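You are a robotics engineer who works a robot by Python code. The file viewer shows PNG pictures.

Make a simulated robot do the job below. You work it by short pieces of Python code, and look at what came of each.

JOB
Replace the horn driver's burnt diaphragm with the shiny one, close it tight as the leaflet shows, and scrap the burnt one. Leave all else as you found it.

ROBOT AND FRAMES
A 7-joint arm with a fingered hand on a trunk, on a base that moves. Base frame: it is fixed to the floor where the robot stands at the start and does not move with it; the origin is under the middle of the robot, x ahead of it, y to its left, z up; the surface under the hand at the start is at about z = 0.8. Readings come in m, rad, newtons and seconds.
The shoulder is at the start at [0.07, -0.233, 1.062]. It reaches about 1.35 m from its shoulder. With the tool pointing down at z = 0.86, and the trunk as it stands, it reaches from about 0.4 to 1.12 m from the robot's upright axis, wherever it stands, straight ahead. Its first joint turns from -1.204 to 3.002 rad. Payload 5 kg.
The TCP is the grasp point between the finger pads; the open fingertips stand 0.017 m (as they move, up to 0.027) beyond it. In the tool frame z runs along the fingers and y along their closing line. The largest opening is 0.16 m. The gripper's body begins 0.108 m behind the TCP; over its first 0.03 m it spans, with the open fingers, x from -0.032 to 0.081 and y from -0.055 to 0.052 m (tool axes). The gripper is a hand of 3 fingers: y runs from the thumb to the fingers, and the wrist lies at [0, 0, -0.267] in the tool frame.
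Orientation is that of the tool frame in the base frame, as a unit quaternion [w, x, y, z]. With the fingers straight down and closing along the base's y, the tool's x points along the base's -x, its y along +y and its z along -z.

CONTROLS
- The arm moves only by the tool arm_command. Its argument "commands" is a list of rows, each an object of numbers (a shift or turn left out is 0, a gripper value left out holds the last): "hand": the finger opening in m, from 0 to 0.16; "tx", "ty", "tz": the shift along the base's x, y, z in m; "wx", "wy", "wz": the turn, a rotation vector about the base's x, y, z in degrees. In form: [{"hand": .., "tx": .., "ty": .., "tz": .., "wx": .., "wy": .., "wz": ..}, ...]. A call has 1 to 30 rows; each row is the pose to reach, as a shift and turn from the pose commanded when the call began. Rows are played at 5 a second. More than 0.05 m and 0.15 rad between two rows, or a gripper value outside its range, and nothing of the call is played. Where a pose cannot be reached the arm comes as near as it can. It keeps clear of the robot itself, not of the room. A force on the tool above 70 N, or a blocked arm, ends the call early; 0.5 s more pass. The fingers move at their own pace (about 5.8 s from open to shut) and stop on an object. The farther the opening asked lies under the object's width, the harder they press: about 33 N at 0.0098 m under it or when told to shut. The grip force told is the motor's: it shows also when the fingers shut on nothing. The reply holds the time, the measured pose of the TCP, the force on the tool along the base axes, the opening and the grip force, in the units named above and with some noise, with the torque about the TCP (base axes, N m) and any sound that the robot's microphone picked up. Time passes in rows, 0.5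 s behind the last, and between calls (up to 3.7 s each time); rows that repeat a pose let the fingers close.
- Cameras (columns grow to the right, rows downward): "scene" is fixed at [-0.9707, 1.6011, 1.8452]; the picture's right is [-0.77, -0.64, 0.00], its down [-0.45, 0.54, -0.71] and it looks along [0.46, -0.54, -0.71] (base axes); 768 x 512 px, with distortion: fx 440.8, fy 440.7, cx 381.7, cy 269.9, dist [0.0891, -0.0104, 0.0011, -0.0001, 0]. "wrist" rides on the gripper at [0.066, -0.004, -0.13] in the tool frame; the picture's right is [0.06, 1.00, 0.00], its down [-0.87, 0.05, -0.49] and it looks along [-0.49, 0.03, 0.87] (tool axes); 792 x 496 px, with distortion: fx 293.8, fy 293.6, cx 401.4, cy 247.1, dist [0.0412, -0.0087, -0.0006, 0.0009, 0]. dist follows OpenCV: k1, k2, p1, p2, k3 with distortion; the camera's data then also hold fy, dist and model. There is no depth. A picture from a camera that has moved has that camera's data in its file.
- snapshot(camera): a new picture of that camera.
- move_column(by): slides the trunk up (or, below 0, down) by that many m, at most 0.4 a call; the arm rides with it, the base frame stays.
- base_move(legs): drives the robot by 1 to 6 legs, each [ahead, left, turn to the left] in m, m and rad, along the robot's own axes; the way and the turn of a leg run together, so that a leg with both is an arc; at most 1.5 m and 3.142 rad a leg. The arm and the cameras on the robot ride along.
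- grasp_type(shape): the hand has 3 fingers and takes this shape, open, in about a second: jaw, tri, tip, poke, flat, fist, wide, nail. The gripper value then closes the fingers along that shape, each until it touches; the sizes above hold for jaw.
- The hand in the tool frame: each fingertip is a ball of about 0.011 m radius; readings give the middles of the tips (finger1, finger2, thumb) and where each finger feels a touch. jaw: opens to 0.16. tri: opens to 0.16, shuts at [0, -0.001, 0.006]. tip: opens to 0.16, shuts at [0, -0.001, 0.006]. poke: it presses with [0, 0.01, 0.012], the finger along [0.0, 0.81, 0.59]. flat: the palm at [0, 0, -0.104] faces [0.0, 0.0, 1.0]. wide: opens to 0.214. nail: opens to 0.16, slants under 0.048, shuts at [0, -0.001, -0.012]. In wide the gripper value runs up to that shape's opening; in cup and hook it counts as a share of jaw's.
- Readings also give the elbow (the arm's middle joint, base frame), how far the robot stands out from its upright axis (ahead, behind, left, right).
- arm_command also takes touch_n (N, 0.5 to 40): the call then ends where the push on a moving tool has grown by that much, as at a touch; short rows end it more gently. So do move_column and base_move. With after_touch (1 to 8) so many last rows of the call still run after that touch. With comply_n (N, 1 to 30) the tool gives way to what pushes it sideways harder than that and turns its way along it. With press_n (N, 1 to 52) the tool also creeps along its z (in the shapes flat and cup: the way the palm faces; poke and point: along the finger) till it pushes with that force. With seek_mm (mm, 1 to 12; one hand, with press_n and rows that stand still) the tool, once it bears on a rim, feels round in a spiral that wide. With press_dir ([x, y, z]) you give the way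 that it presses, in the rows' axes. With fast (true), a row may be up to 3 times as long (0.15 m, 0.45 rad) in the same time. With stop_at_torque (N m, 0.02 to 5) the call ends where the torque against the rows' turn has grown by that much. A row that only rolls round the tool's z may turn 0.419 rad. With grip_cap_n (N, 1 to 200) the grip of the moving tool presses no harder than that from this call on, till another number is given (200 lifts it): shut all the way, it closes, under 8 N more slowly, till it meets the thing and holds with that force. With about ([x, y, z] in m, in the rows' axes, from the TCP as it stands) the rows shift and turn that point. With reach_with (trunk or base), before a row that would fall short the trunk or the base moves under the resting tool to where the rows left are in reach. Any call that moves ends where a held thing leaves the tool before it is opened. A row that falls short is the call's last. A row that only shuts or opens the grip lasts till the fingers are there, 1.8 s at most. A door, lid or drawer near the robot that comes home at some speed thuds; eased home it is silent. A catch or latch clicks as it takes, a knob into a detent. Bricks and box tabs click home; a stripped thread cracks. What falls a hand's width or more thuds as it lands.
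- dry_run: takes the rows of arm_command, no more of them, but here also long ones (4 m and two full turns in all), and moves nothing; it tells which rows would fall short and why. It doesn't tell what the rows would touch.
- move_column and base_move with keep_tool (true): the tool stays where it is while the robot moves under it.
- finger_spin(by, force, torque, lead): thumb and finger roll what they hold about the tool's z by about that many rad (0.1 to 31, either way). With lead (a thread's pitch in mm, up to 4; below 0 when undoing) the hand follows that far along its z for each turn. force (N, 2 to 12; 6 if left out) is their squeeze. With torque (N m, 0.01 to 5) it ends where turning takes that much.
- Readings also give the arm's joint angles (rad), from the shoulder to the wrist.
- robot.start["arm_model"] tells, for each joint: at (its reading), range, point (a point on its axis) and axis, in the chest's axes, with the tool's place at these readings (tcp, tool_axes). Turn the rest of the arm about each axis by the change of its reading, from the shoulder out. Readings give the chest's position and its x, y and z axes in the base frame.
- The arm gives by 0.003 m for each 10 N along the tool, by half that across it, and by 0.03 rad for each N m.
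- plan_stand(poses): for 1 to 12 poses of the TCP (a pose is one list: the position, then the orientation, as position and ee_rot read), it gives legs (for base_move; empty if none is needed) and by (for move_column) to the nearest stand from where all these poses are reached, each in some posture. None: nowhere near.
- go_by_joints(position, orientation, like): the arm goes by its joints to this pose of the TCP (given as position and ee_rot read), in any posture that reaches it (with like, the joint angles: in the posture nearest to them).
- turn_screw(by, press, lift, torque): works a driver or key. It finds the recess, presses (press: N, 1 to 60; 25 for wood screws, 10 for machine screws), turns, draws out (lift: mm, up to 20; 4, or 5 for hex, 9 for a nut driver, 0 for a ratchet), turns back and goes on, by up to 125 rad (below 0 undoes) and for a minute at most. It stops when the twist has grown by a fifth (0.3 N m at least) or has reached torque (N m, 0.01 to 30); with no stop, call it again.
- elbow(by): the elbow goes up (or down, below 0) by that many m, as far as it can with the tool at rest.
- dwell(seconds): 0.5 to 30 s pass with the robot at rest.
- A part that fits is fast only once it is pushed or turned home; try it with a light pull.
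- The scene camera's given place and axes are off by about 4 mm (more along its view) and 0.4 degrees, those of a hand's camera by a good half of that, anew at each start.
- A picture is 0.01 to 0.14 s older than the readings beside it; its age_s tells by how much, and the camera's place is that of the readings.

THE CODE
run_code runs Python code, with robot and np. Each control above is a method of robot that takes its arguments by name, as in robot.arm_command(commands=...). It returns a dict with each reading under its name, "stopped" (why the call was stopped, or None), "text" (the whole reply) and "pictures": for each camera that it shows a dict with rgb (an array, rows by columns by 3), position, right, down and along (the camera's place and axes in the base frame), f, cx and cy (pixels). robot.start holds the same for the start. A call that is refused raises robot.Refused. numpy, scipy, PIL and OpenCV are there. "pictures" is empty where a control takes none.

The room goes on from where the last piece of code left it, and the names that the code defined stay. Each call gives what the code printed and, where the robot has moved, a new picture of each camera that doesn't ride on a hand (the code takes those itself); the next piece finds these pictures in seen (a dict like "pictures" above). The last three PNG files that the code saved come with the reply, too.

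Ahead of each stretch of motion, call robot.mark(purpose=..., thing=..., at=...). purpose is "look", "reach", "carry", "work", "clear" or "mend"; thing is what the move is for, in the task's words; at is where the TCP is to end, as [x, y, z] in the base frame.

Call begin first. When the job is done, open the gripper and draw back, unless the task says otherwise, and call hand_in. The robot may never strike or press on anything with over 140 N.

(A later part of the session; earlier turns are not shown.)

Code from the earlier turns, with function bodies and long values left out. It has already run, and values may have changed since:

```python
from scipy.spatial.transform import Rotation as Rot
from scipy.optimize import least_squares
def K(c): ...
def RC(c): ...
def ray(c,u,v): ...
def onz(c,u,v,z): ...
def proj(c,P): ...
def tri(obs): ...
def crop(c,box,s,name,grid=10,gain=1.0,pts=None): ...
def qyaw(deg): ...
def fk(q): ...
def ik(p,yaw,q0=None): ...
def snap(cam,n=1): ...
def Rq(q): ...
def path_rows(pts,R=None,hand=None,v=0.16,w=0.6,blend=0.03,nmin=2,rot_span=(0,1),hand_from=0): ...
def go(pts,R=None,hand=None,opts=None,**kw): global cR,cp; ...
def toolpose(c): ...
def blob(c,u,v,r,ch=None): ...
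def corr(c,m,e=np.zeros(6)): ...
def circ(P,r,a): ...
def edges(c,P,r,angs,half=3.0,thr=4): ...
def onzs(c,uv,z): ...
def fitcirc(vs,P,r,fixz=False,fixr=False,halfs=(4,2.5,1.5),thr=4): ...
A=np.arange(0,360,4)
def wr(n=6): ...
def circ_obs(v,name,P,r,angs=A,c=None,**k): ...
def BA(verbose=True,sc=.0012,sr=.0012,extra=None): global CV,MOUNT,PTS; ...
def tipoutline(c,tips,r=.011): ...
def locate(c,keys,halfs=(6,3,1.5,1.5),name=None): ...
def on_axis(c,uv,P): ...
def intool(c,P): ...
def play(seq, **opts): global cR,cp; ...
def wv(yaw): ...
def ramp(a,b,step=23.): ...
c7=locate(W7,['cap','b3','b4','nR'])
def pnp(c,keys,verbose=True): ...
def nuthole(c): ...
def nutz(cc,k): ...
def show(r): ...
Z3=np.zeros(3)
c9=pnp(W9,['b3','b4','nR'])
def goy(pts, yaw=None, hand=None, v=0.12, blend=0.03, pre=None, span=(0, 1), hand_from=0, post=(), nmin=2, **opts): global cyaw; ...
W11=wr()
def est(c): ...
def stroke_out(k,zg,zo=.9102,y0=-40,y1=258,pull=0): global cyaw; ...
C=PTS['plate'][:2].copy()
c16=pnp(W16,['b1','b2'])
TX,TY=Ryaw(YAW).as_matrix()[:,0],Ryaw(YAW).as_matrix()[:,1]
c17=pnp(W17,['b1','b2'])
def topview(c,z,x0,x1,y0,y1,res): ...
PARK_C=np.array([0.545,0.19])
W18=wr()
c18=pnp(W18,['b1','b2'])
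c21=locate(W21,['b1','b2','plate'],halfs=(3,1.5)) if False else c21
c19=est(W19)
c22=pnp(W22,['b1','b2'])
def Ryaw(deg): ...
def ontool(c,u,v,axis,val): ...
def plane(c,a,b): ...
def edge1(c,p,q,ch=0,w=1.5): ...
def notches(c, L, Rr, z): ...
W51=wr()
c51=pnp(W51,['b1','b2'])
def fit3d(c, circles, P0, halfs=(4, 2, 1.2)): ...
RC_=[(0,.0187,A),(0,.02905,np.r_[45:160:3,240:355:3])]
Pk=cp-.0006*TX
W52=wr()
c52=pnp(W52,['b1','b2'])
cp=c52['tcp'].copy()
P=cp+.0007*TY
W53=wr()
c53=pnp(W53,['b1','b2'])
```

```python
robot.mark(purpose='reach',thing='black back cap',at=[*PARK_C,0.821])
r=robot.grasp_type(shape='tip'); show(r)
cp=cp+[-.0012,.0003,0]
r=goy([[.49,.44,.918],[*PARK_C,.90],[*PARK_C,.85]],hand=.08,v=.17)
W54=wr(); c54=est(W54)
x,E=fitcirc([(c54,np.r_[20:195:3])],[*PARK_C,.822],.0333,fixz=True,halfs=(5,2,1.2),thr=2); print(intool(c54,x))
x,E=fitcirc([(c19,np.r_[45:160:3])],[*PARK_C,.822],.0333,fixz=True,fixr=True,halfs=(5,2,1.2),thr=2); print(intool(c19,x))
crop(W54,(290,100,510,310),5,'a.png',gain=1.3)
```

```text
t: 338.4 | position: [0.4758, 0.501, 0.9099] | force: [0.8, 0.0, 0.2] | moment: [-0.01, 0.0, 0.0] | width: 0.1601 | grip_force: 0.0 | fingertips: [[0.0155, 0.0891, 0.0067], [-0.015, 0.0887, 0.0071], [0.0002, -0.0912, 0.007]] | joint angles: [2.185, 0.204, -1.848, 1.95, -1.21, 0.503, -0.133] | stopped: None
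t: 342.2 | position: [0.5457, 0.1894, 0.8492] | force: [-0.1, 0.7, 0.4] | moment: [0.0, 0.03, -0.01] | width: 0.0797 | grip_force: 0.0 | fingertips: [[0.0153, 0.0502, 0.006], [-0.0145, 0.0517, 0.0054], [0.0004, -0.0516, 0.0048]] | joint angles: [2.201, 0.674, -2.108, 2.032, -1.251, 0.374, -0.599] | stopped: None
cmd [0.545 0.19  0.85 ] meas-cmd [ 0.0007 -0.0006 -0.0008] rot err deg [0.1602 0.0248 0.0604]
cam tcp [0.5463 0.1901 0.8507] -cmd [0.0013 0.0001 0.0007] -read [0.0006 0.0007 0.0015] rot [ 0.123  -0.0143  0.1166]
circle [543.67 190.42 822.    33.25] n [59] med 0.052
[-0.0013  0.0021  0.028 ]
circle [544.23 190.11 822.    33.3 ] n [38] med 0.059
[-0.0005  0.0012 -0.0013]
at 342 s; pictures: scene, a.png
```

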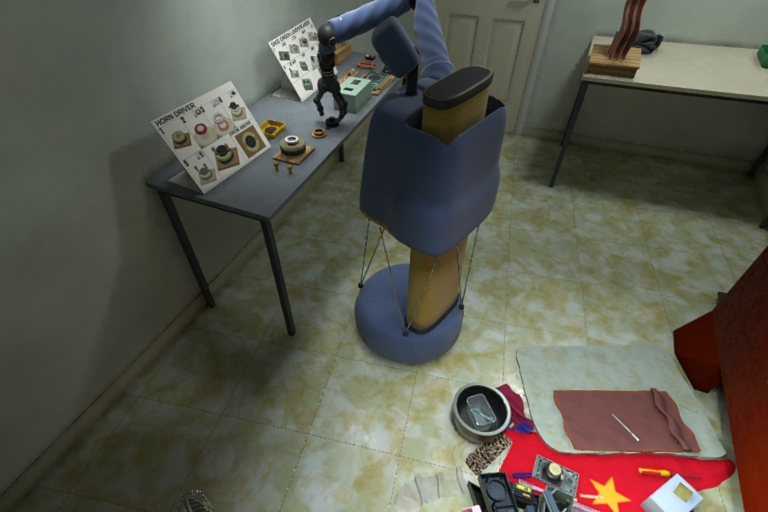

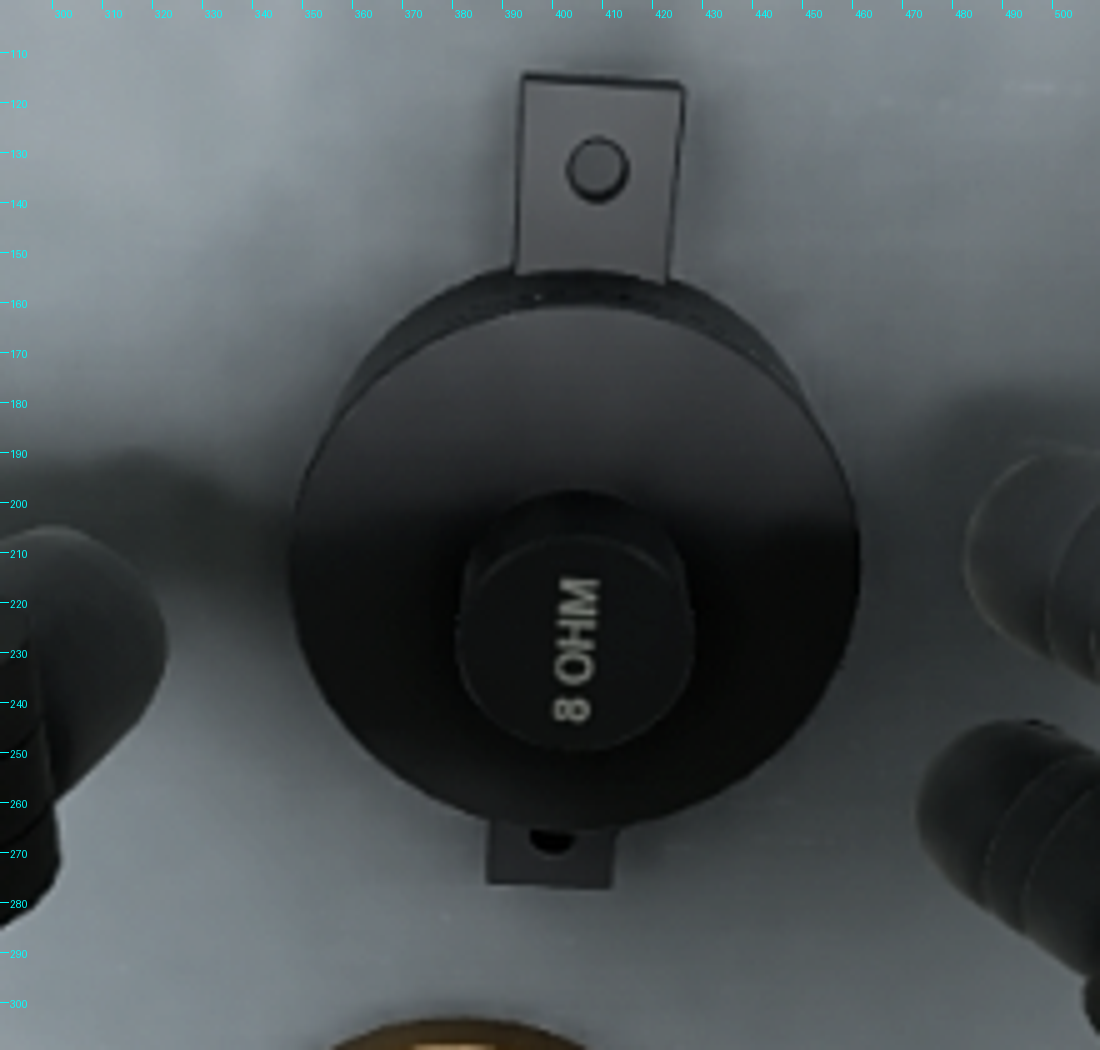

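```python
P=np.r_[cp[:2],.8215]-.0008*TX+.0010*TY
r=goy([P],hand=.074,v=.07,post=(0.04,0.04),grip_cap_n=9)
W55=wr(); c55=est(W55)
assert 0.055<r['width']<0.064 and r['grip_force']>6
robot.mark(purpose='carry',thing='black back cap onto the studs',at=[*C,0.881])
P=C-.0012*TY[:2]
r=goy([[*cp[:2],.925],[*P,.928],[*P,.909]],v=.15,blend=.04)
W56=wr(10); c56=pnp(W56,['b1','b2'])
crop(W56,(300,100,500,320),5,'a.png',gain=1.5)
crop(W18,(300,100,500,320),5,'b.png',gain=1.5)
```

```text
t: 344.4 | position: [0.5436, 0.1894, 0.8217] | force: [0.3, 0.5, 1.4] | mean force: [0.43, 0.06, 0.58] | moment: [-0.02, 0.0, -0.01] | width: 0.0591 | grip_force: 9.0 | fingertips: [[0.0145, 0.0401, 0.0067], [-0.0155, 0.0397, 0.0054], [-0.0001, -0.0422, 0.0048]] | touch: [[0.011, 0.0325, 0.0061], [-0.0136, 0.0326, 0.0059], [-0.0011, -0.0318, 0.0048]] | joint angles: [2.169, 0.674, -2.128, 2.044, -1.222, 0.332, -0.585] | stopped: None
cmd [0.5438 0.1905 0.8215] meas-cmd [-0.0002 -0.0011  0.0002] rot err deg [0.1602 0.0248 0.0604]
cam tcp [0.5441 0.1894 0.8225] -cmd [ 0.0003 -0.0011  0.001 ] -read [ 0.0005 -0.      0.0008] rot [ 0.1399 -0.0173  0.1123]
t: 349.2 | position: [0.4782, 0.5012, 0.9083] | force: [-0.8, -0.3, -0.4] | moment: [0.02, 0.04, 0.0] | width: 0.0588 | grip_force: 8.9 | fingertips: [[0.0149, 0.0406, 0.007], [-0.0155, 0.0397, 0.0054], [-0.0001, -0.0422, 0.0048]] | touch: [[0.0114, 0.032, 0.0072], [-0.0127, 0.0316, 0.0063], [-0.001, -0.0329, 0.0053]] | joint angles: [2.222, 0.195, -1.899, 1.953, -1.147, 0.518, -0.12] | stopped: None
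cmd [0.478  0.5018 0.909 ] meas-cmd [ 0.0002 -0.0006 -0.0007] rot err deg [0.1602 0.0248 0.0604]
cam tcp [0.4788 0.5012 0.9102] -cmd [ 0.0008 -0.0006  0.0012] -read [ 0.0006 -0.      0.0019] rot [0.1455 0.0759 0.1633]
pnp tcp [0.4786 0.5017 0.9089] -cmd [ 0.0007 -0.     -0.0001] rot-cmd [0.1597 0.0502 0.0669] px 0.07
at 349 s; pictures: scene, a.png, b.png
```

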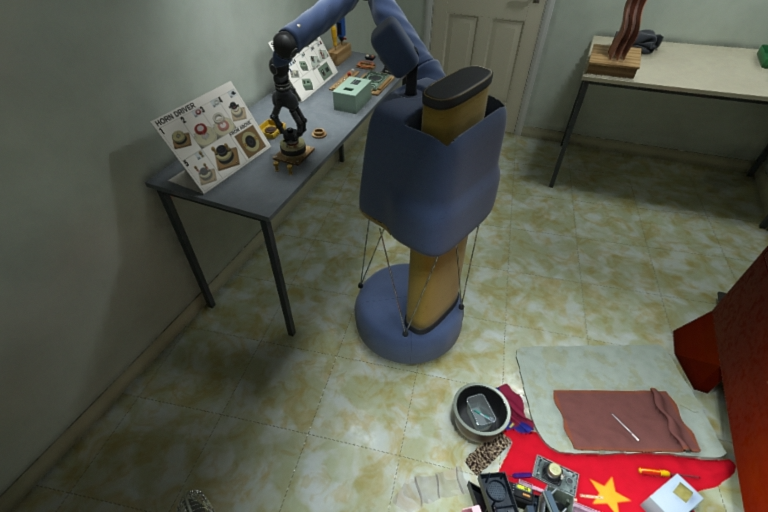

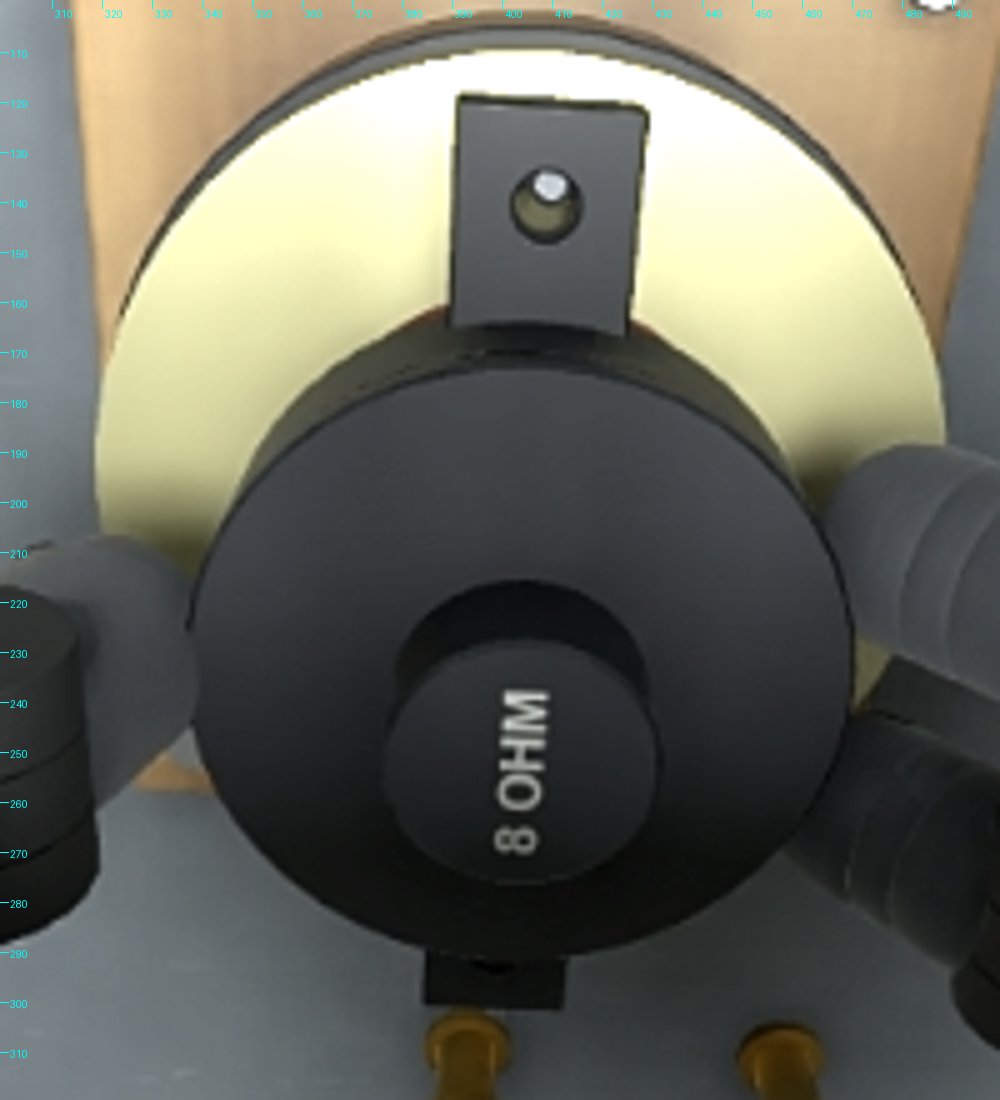

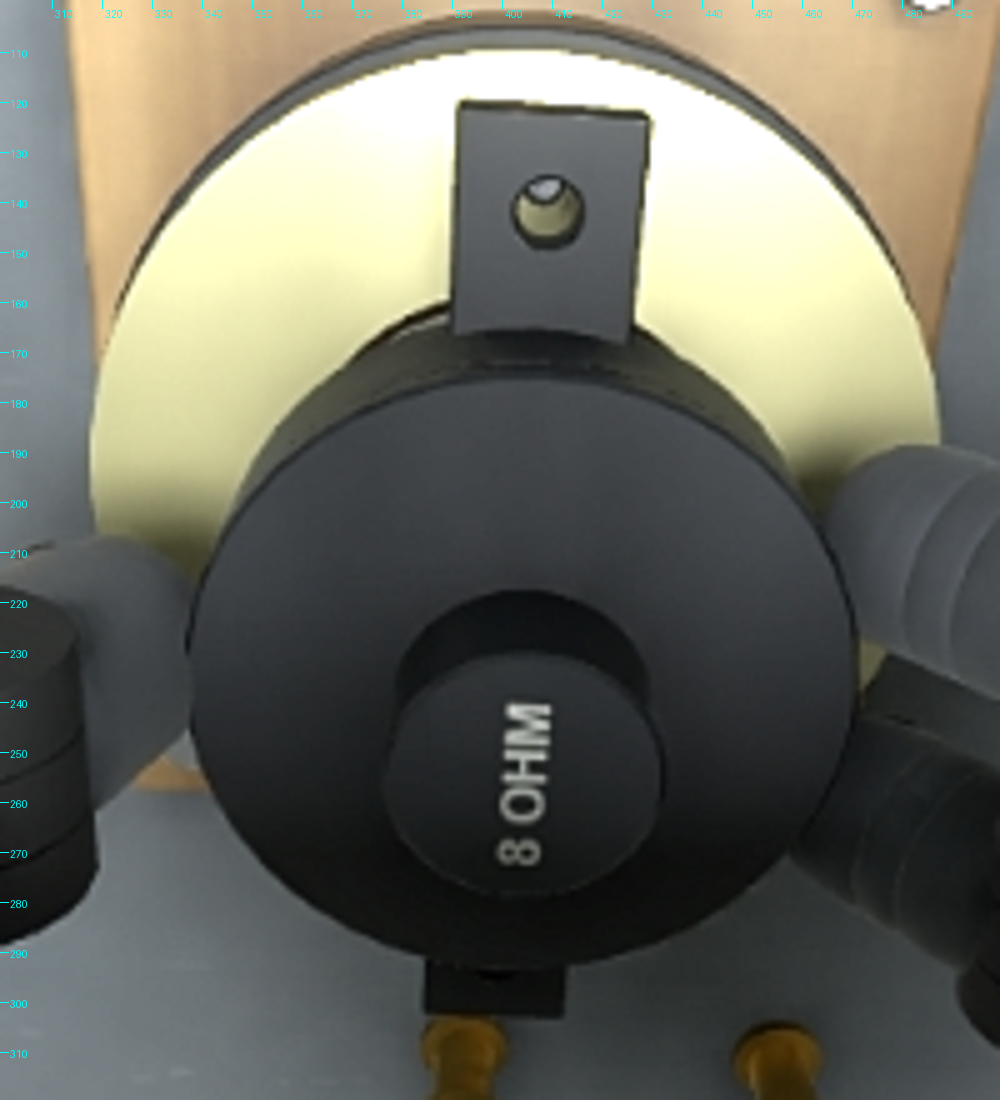

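```python
def off(p): return ((np.array(p)[:3]-np.r_[C,0])@np.array([TX,TY]).T*1000).round(2)
def capmeas(c,dz):
    z=c['tcp'][2]-dz
    x,E=fitcirc([(c,A)],onz(c,408.8,141,z),.0036,fixz=True,halfs=(2.5,1.5,1),thr=2)
    a=edge1(c,(380,296.5),(389,296.5),1,2); b=edge1(c,(417,297),(408,297),1,2); e=edge1(c,(407,297),(407,305),1,2)
    t,E=fitcirc([(c,np.r_[60:160:3])],np.r_[C,z+.0157],.0333,fixz=True,fixr=True,halfs=(4,2,1.2),thr=2)
    print('near hole',off(x),'far ear mid',off((onz(c,*a,z)+onz(c,*b,z))/2)[1],'far end',off(onz(c,*e,z))[0],'top',off(t))
print('studs',off(PTS['nR']),off(PTS['nL']))
capmeas(c17,.0143); capmeas(c18,.0143); capmeas(c56,.0155)
```

```text
studs [44.14  0.02] [-44.02   0.02]
circle [489.47 460.01 866.54   3.13] n [76] med 0.101
circle [476.28 501.   882.24  33.3 ] n [34] med 0.066
near hole [43.27  0.44] far ear mid 0.58 far end -53.08 top [0.21 0.62]
circle [490.13 459.37 894.93   2.81] n [79] med 0.107
circle [476.75 501.52 910.63  33.3 ] n [34] med 0.095
near hole [44.08  0.01] far ear mid 0.11 far end -53.48 top [-0.14  0.02]
circle [490.74 459.96 893.42   3.41] n [81] med 0.061
circle [477.59 501.45 909.12  33.3 ] n [34] med 0.088
near hole [43.7  -0.76] far ear mid -0.58 far end -53.13 top [ 0.18 -0.76]
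at 349 s; pictures: none, as the robot has not moved
```

```python
Pk=cp+.0007*TY-.0001*TX
r=play([(Pk-[0,0,d*.001],Z3,None) for d in (1,3,5,6.5,8,9.5,11,12.5,14,16,18,20,22,24,25.5,26.5,27.3,28,28.7,29.4,30)],touch_n=4)
W57=wr(10); c57=pnp(W57,['b1','b2'])
crop(W57,(300,100,500,320),5,'a.png',gain=1.5)
capmeas(c57,.0155)
```

```text
t: 354.1 | position: [0.4779, 0.4995, 0.8812] | force: [-0.4, 0.4, 0.7] | moment: [0.01, 0.0, 0.01] | width: 0.0588 | grip_force: 8.7 | fingertips: [[0.0149, 0.0406, 0.007], [-0.0155, 0.0397, 0.0054], [-0.0001, -0.0422, 0.0048]] | touch: [[0.0119, 0.0322, 0.0068], [-0.0131, 0.0324, 0.0062], [0.0001, -0.0321, 0.0049]] | joint angles: [2.187, 0.192, -1.911, 1.965, -1.138, 0.475, -0.11] | stopped in row 21: the force on the tool changed by as much as was asked; the commanded pose now lies on the row's line, as far along as the tool got | stopped: stopped in row 21: the force on the tool changed by as much as was asked; the commanded pose now lies on the row's line, as far along as the tool got
cmd [0.4773 0.5016 0.879 ] meas-cmd [ 0.0006 -0.0021  0.0022] rot err deg [0.2279 0.1173 0.0604]
cam tcp [0.4792 0.5007 0.8818] -cmd [ 0.002  -0.0009  0.0028] -read [0.0013 0.0012 0.0006] rot [0.068  0.0966 0.083 ]
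pnp tcp [0.4787 0.5012 0.8817] -cmd [ 0.0015 -0.0005  0.0027] rot-cmd [0.1537 0.1058 0.0482] px 0.04
circle [490.82 458.98 866.18   2.92] n [73] med 0.096
circle [477.44 500.92 881.88  33.3 ] n [33] med 0.04
near hole [44.66 -0.54] far ear mid -0.43 far end -52.51 top [ 0.64 -0.46]
at 354 s; pictures: scene, a.png
```

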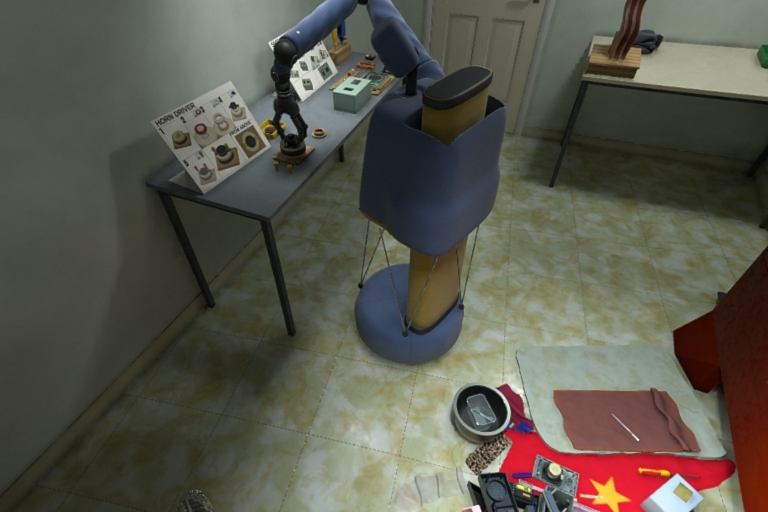

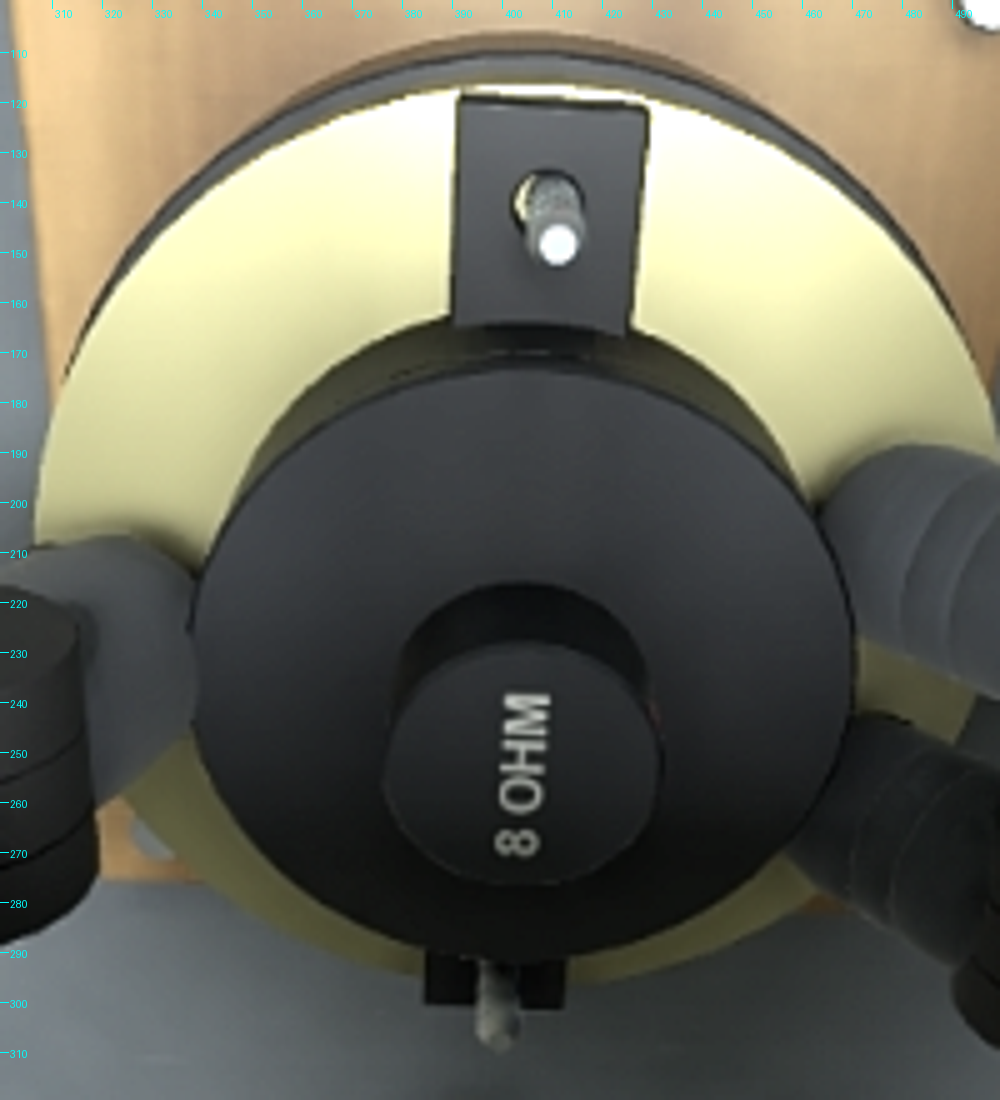

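```python
cp=c57['tcp'].copy()+[-.0005,.0002,0]; cR=Rot.from_matrix(c57['R'])
robot.mark(purpose='clear',thing='black back cap on the driver',at=[*C,0.92])
r=goy([cp+[0,0,.04]],pre=[.074,.074],v=.1)
W58=wr(6); c58=pnp(W58,['b1','b2'])
for c in (c16,c58): fit3d(c,[(0,.0333,np.r_[20:195:3,225:350:3]),(.0137,.0124,np.r_[20:195:6])],[*C,.8822],halfs=(2.5,1.5,1))
robot.mark(purpose='reach',thing='left brass thumb nut',at=[.4347,.6352,0.839])
r=goy([[.455,.57,.928],[.4347,.6352,.905],[.4347,.6352,.862]],yaw=190,hand=.03,v=.1)
W59=wr(6); c59=est(W59)
p=onz(c59,*blob(W59,*proj(c59,[.4347,.6352,.837])[0],9,0),.837); print(p,intool(c59,p))
crop(W58,(300,90,500,300),4,'b.png',gain=1.3)
crop(W59,(300,130,520,300),5,'a.png',gain=1.5)
```

```text
t: 356.6 | position: [0.4765, 0.5005, 0.9212] | force: [0.0, -1.5, 0.1] | moment: [0.0, 0.0, 0.02] | width: 0.0735 | grip_force: 0.0 | fingertips: [[0.0143, 0.0476, 0.007], [-0.0149, 0.0467, 0.0051], [0.0004, -0.049, 0.0045]] | joint angles: [2.229, 0.201, -1.88, 1.95, -1.168, 0.532, -0.127] | stopped: None
cmd [0.4782 0.5014 0.9217] meas-cmd [-0.0017 -0.0009 -0.0005] rot err deg [0.1602 0.0248 0.0604]
cam tcp [0.4781 0.5018 0.9223] -cmd [-0.0002  0.0004  0.0006] -read [0.0016 0.0013 0.0011] rot [0.2173 0.0421 0.0697]
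pnp tcp [0.4772 0.5014 0.9217] -cmd [-0.001  -0.      0.0001] rot-cmd [0.191  0.0338 0.0578] px 0.01
pose [477.14 502.55 881.58  -1.36  -0.45] off TX,TY [-1.01 -0.66] med 0.097
pose [477.23 501.59 881.71  -1.4   -0.4 ] off TX,TY [-0.07 -0.46] med 0.081
t: 360.1 | position: [0.4335, 0.6352, 0.8616] | force: [-0.3, 0.3, -0.5] | moment: [0.03, 0.0, 0.0] | width: 0.0284 | grip_force: 0.1 | fingertips: [[0.0147, 0.0263, 0.0072], [-0.0151, 0.0258, 0.0066], [-0.0002, -0.027, 0.0054]] | joint angles: [2.264, -0.07, -1.965, 1.871, -0.935, 0.534, -1.34] | stopped: None
cmd [0.4347 0.6352 0.862 ] meas-cmd [-0.0012  0.     -0.0004] rot err deg [-0.02    0.2284 -0.2442]
cam tcp [0.4337 0.6343 0.8621] -cmd [-0.001  -0.0009  0.0001] -read [ 0.0002 -0.0009  0.0005] rot [ 0.1811  0.1244 -0.3326]
[0.4347 0.6352 0.837 ] [ 0.0012 -0.0002  0.0248]
at 360 s; pictures: scene, b.png, a.png
```

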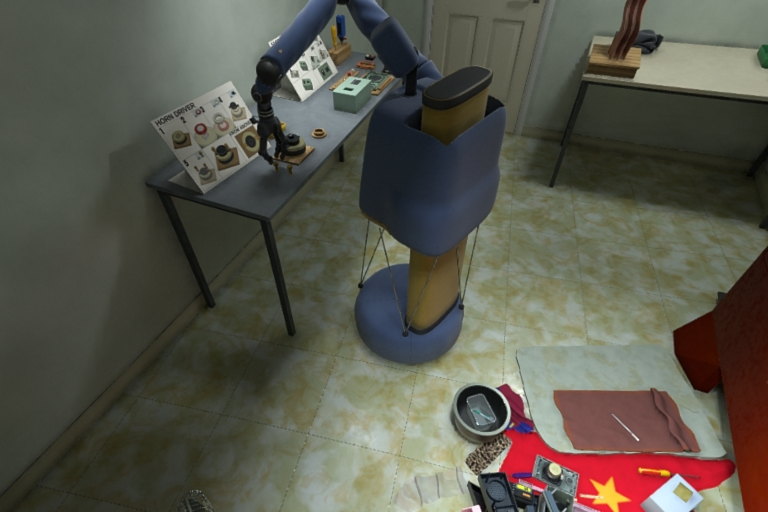

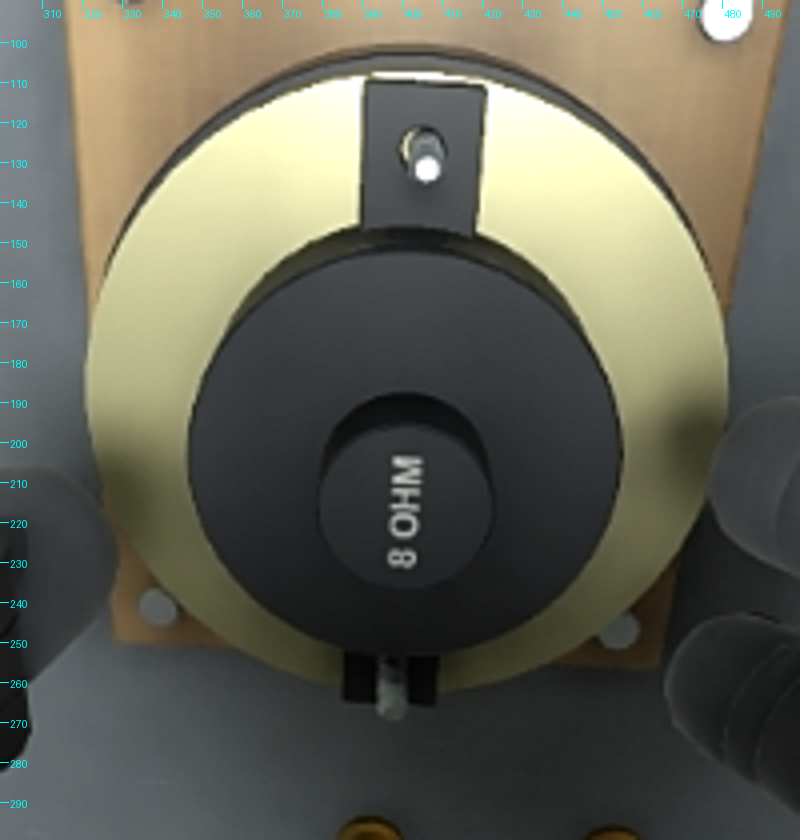

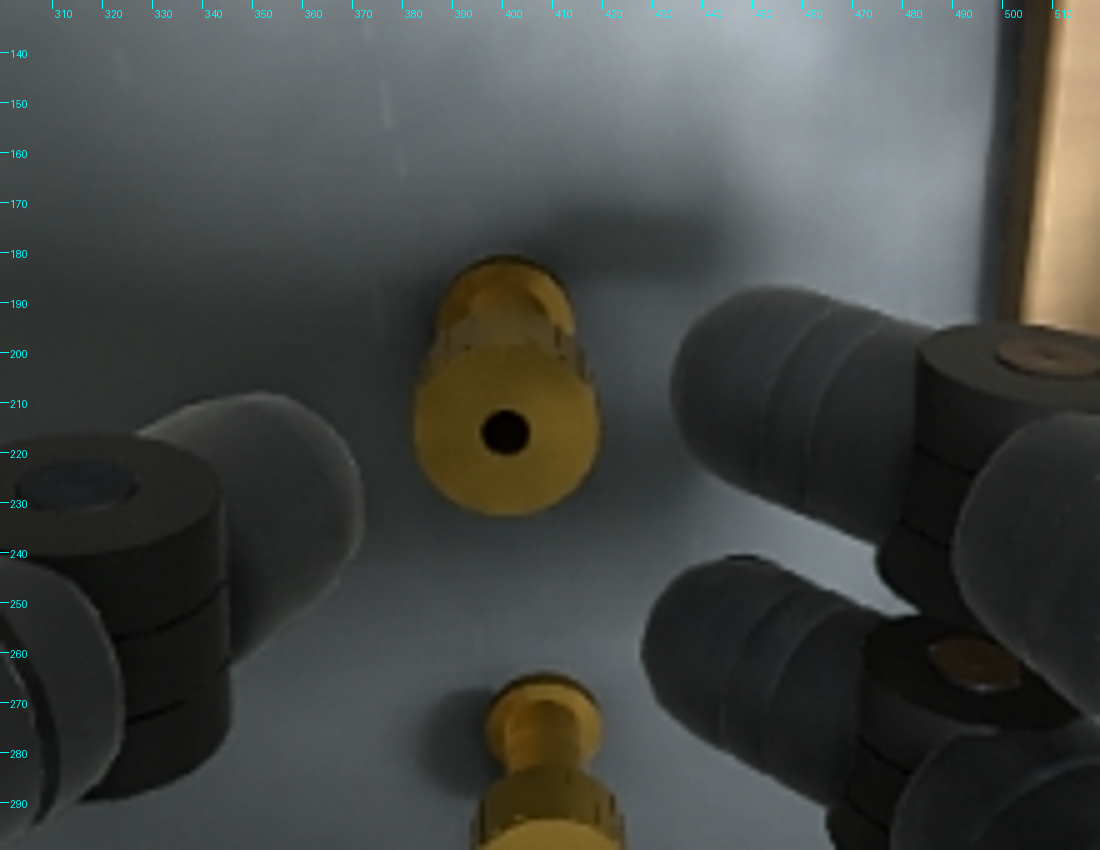

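```python
cp=cp+[-.0009,-.0001,0]
R190=Ryaw(190).as_matrix()
P=np.array([.4347,.6352,.8388])-.0035*R190[:,1]
r=goy([P],hand=.024,v=.06,post=(0.0,0.0),grip_cap_n=8)
W60=wr(8); c60=est(W60); print(nuthole(W60))
crop(W60,(340,170,470,290),9,'a.png',gain=2.2)
```

```text
t: 362.6 | position: [0.434, 0.6394, 0.8373] | force: [0.0, 0.6, -0.1] | mean force: [-0.04, 0.29, -0.22] | moment: [0.01, 0.0, -0.02] | width: 0.0079 | grip_force: 5.4 | fingertips: [[0.0151, 0.0145, 0.0078], [-0.0147, 0.0129, 0.0054], [-0.0005, -0.0164, 0.0047]] | touch: [[0.0084, 0.0083, 0.0065], [-0.0092, 0.0058, 0.0054], [0.0001, -0.0061, 0.005]] | joint angles: [2.232, -0.086, -1.979, 1.869, -0.929, 0.499, -1.333] | stopped: None
cmd [0.4341 0.6386 0.8388] meas-cmd [-0.0001  0.0008 -0.0015] rot err deg [-0.02    0.2284 -0.3585]
cam tcp [0.4338 0.6388 0.8389] -cmd [-0.0003  0.0001  0.0001] -read [-0.0002 -0.0006  0.0016] rot [ 0.0574  0.2232 -0.3109]
(408.25039794433326, 237.70282654175006)
at 363 s; pictures: scene, a.png
```

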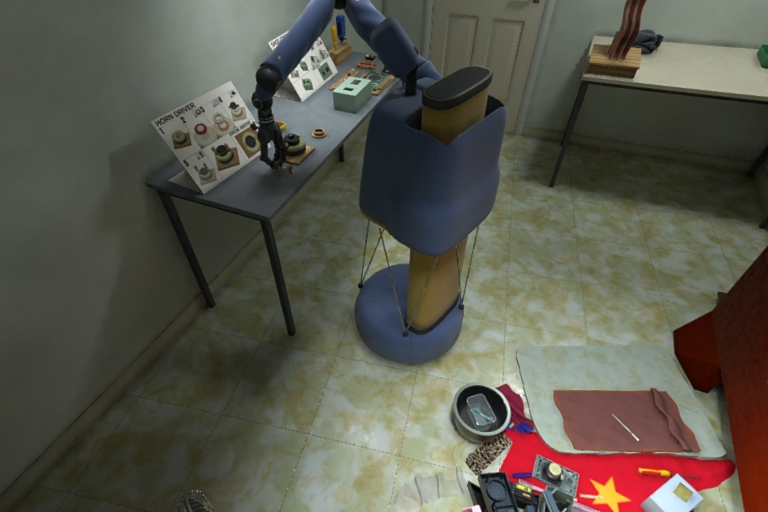

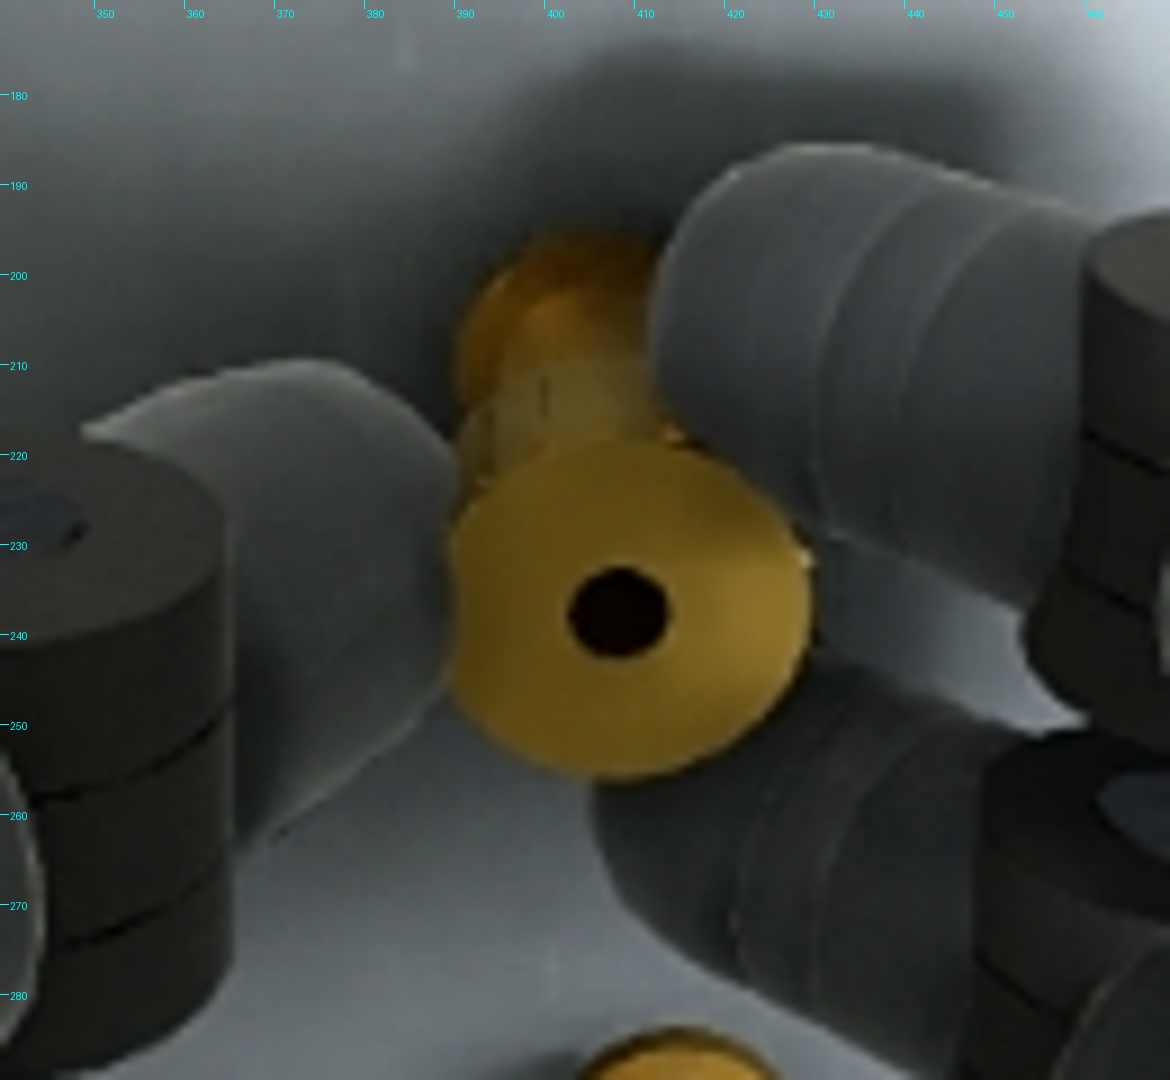

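```python
NL_=.0367
def tang(c,a): 
    return np.degrees(np.arctan2(c['R'][1,0],c['R'][0,0]))+np.array(a,float)   # 0: toward the camera, +: toward the thumb
x,E=fitcirc([(c59,tang(c59,np.r_[-85:86:4]))],[.4347,.6352,.837-NL_],.0088,fixz=True,halfs=(3,1.5,1)); RF=x[3]; FB=x[:2]-[.4347,.6352]
c11=est(W11); p=onz(c11,*blob(W11,399,211,9,0),.837); x,E=fitcirc([(c11,tang(c11,np.r_[-85:86:4]))],p-[0,0,NL_],.0088,fixz=True,halfs=(3,1.5,1)); print(p)
def nutpose(c,dz,name=None):
    uv=nuthole(c); top=ontool(c,*uv,2,dz); T=c['tcp']+c['R']@top
    x,E=fitcirc([(c,tang(c,np.r_[-20:86:3]))],T-[0,0,NL_],RF,fixz=True,fixr=True,halfs=(3.5,1.5,1),thr=2)
    print('hole',np.round(uv,1),'top in tool',top*1000,'foot in tool',intool(c,x)*1000)
    if name: crop(c,(350,170,460,280),9,name,gain=2.0,pts=list(E[0])+[uv])
    return T,x[:3]
nutpose(c9,.0033); nutpose(c7,.003) if 'R' in c7 else None
T_,F_=nutpose(c60,.0012)
robot.mark(purpose='carry',thing='left brass thumb nut onto its stud',at=[*PTS['nL'][:2],0.909])
R258=Ryaw(258).as_matrix(); o=intool(c60,F_); o[2]=0
P=(PTS['nL']-R258@o)[:2]
r=goy([[*cp[:2],.94],[*P,.942],[*P,.927]],yaw=258,v=.11,blend=.03,span=(.2,.95))
W61=wr(10); c61=pnp(W61,['b3','b4'])
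T_,F_=nutpose(c61,.0012,'a.png'); print('top-stud',(T_-PTS['nL'])*1000,'foot-stud',(F_-PTS['nL'])*1000)
```

```text
circle [435.37 635.63 800.3    8.71] n [36] med 0.092
circle [433.9  636.01 800.3    9.22] n [40] med 0.053
[0.4345 0.6358 0.837 ]
circle [462.67 543.97 892.55   8.71] n [34] med 0.131
hole [401.  235.3] top in tool [-0.1622 -0.0179  3.3   ] foot in tool [ 0.2653 -0.9244 39.9981]
circle [463.68 544.06 870.58   8.71] n [36] med 0.056
hole [401.4 234.9] top in tool [0.2348 0.1381 3.    ] foot in tool [ 0.8926 -0.0816 39.6994]
circle [435.12 636.13 800.22   8.71] n [32] med 0.214
hole [408.3 237.7] top in tool [-0.2168  3.6094  1.2   ] foot in tool [ 0.8447  3.1596 37.8967]
t: 365.9 | position: [0.4602, 0.5423, 0.9264] | force: [-0.2, 0.0, -0.9] | moment: [-0.03, 0.03, 0.02] | width: 0.007 | grip_force: 7.5 | fingertips: [[0.0151, 0.0145, 0.0078], [-0.0147, 0.0129, 0.0054], [-0.0005, -0.0164, 0.0047]] | touch: [[0.0095, 0.0086, 0.0061], [-0.0093, 0.008, 0.0063], [-0.0002, -0.0058, 0.0048]] | joint angles: [2.47, 0.04, -2.138, 1.95, -0.752, 0.661, -2.578] | stopped: None
cmd [0.4602 0.5432 0.927 ] meas-cmd [-0.     -0.0009 -0.0006] rot err deg [ 0.123   0.3945 -0.1792]
cam tcp [0.4604 0.5432 0.9262] -cmd [ 0.0002  0.     -0.0008] -read [ 0.0002  0.0009 -0.0002] rot [ 0.0567  0.3622 -0.2195]
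pnp tcp [0.4615 0.5433 0.9269] -cmd [ 0.0013  0.0001 -0.0001] rot-cmd [ 0.0972  0.3652 -0.2091] px 0.04
circle [464.32 543.71 888.96   8.71] n [27] med 0.058
hole [408.4 237.4] top in tool [-0.0491  3.6945  1.2   ] foot in tool [ 0.9896  2.9343 37.9061]
top-stud [ 1.594  -0.8679 21.1072] foot-stud [  0.8367   0.3707 -15.5928]
at 366 s; pictures: scene, a.png
```

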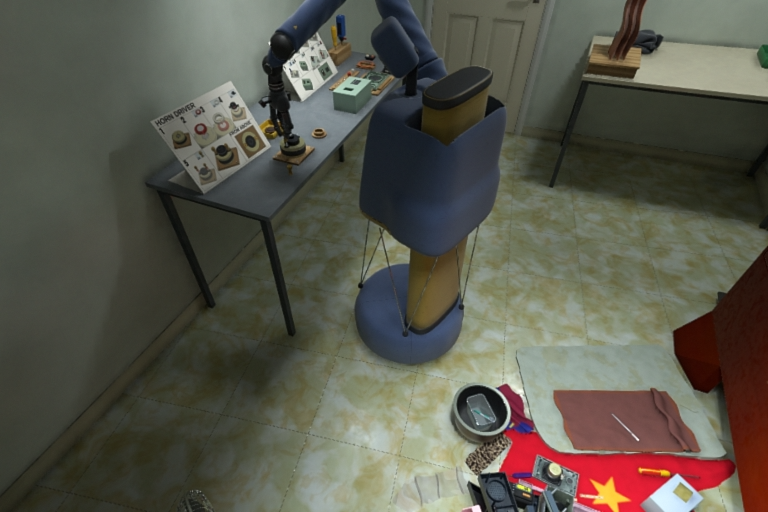

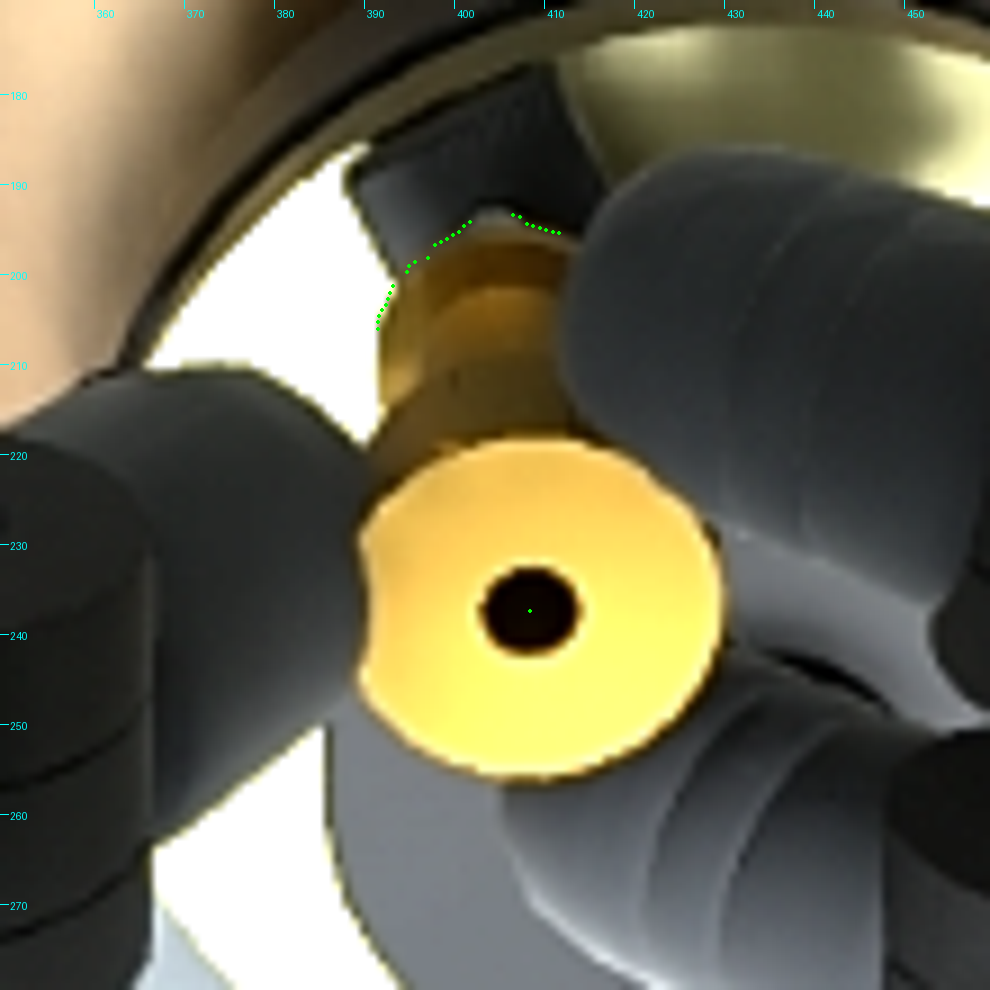

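```python
cp=c61['tcp'].copy(); cR=Rot.from_matrix(c61['R'])
Pk=cp+[-.0009,.0003,0]; w=wv(258)
r=play([(Pk-[0,0,d*.001]+np.array([-.0005,.0004,0])*np.clip((d-8)/4,0,1),w,None) for d in (1,3,5,6.2,7.4,8.6,10,11.5,13,14.5,16,17,18,18.8,19.6,20.4,21.2)],touch_n=3)
W62=wr(10); c62=pnp(W62,['b3','b4'])
T_,F_=nutpose(c62,.0012,'a.png'); print('top-stud',(T_-PTS['nL'])*1000,'foot-stud',(F_-PTS['nL'])*1000); nutz(c62,'nL')
```

```text
t: 369.6 | position: [0.4588, 0.5426, 0.9077] | force: [1.8, -1.9, -1.7] | moment: [-0.02, 0.01, 0.01] | width: 0.0068 | grip_force: 6.4 | fingertips: [[0.0153, 0.0148, 0.0057], [-0.0151, 0.0141, 0.0074], [-0.0005, -0.0164, 0.0047]] | touch: [[0.0087, 0.009, 0.0065], [-0.0093, 0.0086, 0.0063], [0.0007, -0.0058, 0.0048]] | joint angles: [2.449, 0.031, -2.142, 1.967, -0.75, 0.616, -2.562] | stopped in row 16: the force on the tool changed by as much as was asked; the commanded pose now lies on the row's line, as far along as the tool got | stopped: stopped in row 16: the force on the tool changed by as much as was asked; the commanded pose now lies on the row's line, as far along as the tool got
cmd [0.4601 0.544  0.9057] meas-cmd [-0.0013 -0.0014  0.002 ] rot err deg [ 0.0552 -0.2503 -0.1792]
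cam tcp [0.4603 0.543  0.9076] -cmd [ 0.0002 -0.001   0.0019] -read [ 0.0015  0.0004 -0.0001] rot [ 0.1471 -0.3152 -0.2286]
pnp tcp [0.4599 0.5437 0.9075] -cmd [-0.0001 -0.0003  0.0018] rot-cmd [ 0.1119 -0.295  -0.2475] px 0.09
circle [463.61 543.68 869.61   8.71] n [34] med 0.058
hole [408.7 237.6] top in tool [-0.1649  3.8158  1.2   ] foot in tool [ 0.6176  3.4228 37.9011]
top-stud [ 0.1554 -0.5862  1.7566] foot-stud [  0.1265   0.3331 -34.9434]
nut [408.7 237.6] [0.4637 0.5433 0.9074] rise mm 2.86 in tool [0.0004 0.0037 0.0001]
at 370 s; pictures: scene, a.png
```

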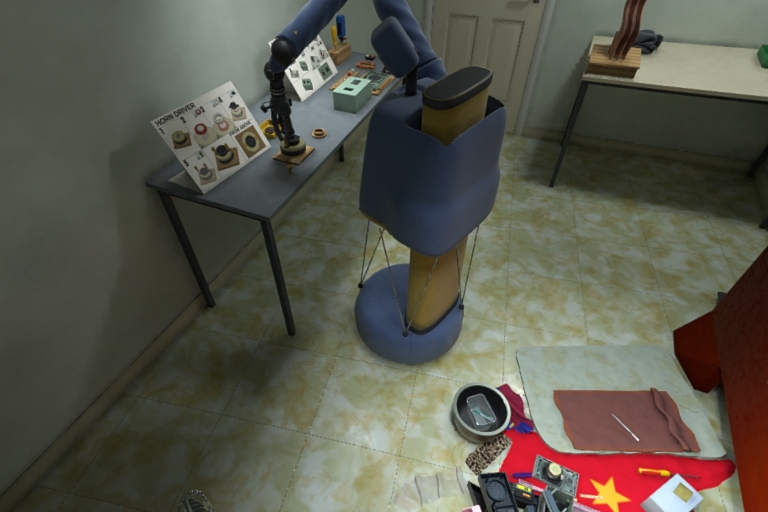

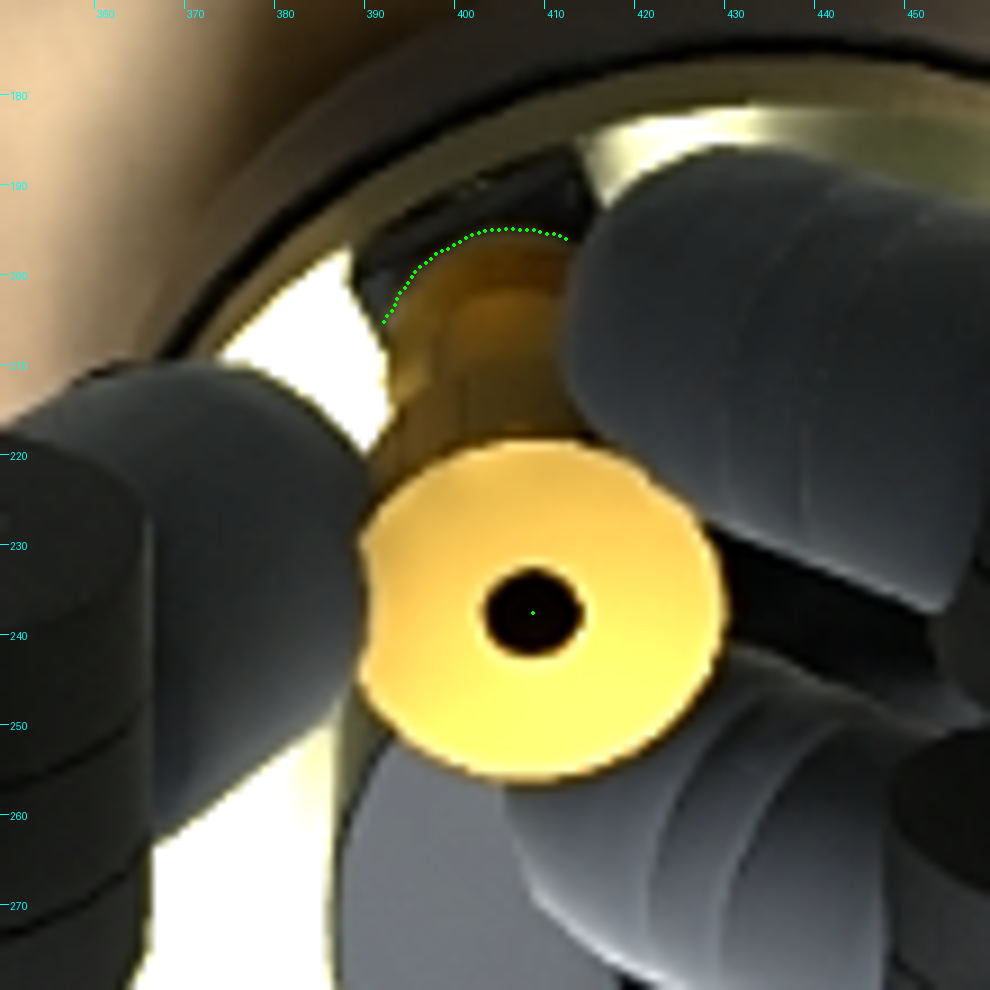

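```python
robot.mark(purpose='work',thing='screw left brass thumb nut tight',at=[*PTS['nL'][:2],0.907])
cp=c62['tcp'].copy(); cR=Rot.from_rotvec(np.radians([.05,-.15,-.1]))*Ryaw(258)
def first_stroke(k,o,y0=258,y1=14):
    z=cp[2]; ys=ramp(y0,y1,8.45); assert len(ys)<=30
    return play([(np.r_[(PTS[k]-Ryaw(y).as_matrix()@o)[:2],z-.0006-.0005*(y0-y)/(y0-y1)],wv(y),None) for y in ys],stop_at_torque=.15)
r=first_stroke('nL',np.array([0,.0036,0])); cyaw=14
W63=wr(6); c63=est(W63); print({k:proj(c63,p)[0].round(0) for k,p in PTS.items()}); c63=pnp(W63,['b3']); nutz(c63,'nL')
crop(W63,(230,60,560,330),4,'a.png',gain=1.3)
```

```text
t: 376.0 | position: [0.4629, 0.5405, 0.9066] | force: [4.6, 1.2, -1.1] | moment: [0.06, -0.02, 0.0] | width: 0.0069 | grip_force: 8.4 | fingertips: [[0.0153, 0.0142, 0.0066], [-0.0151, 0.0141, 0.0074], [-0.0005, -0.0164, 0.0047]] | touch: [[0.0098, 0.0077, 0.0073], [-0.0087, 0.0085, 0.0064], [0.0006, -0.0064, 0.0048]] | joint angles: [2.143, 0.154, -1.791, 1.929, -1.239, 0.478, 1.546] | stopped: None
cmd [0.4644 0.5398 0.9064] meas-cmd [-0.0015  0.0007  0.0002] rot err deg [ 0.4688 -0.0579 -0.2189]
cam tcp [0.4656 0.54   0.907 ] -cmd [0.0012 0.0002 0.0006] -read [ 0.0027 -0.0005  0.0004] rot [ 0.4188 -0.0103 -0.183 ]
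{'b1': array([278., 245.]), 'b2': array([243., 106.]), 'b3': array([432., 105.]), 'b4': array([426., 243.]), 'cap': array([329., 219.]), 'knob': array([324., 230.]), 'nL': array([407., 236.]), 'nR': array([231., 238.]), 'plate': array([336., 205.])}
pnp tcp [0.4644 0.5398 0.9067] -cmd [ 0.0001 -0.      0.0003] rot-cmd [ 0.4401 -0.0359 -0.1987] px 0.01
nut [408.1 238.4] [0.4635 0.5432 0.9068] rise mm 2.29 in tool [ 0.      0.0035 -0.0001]
at 376 s; pictures: scene, a.png
```

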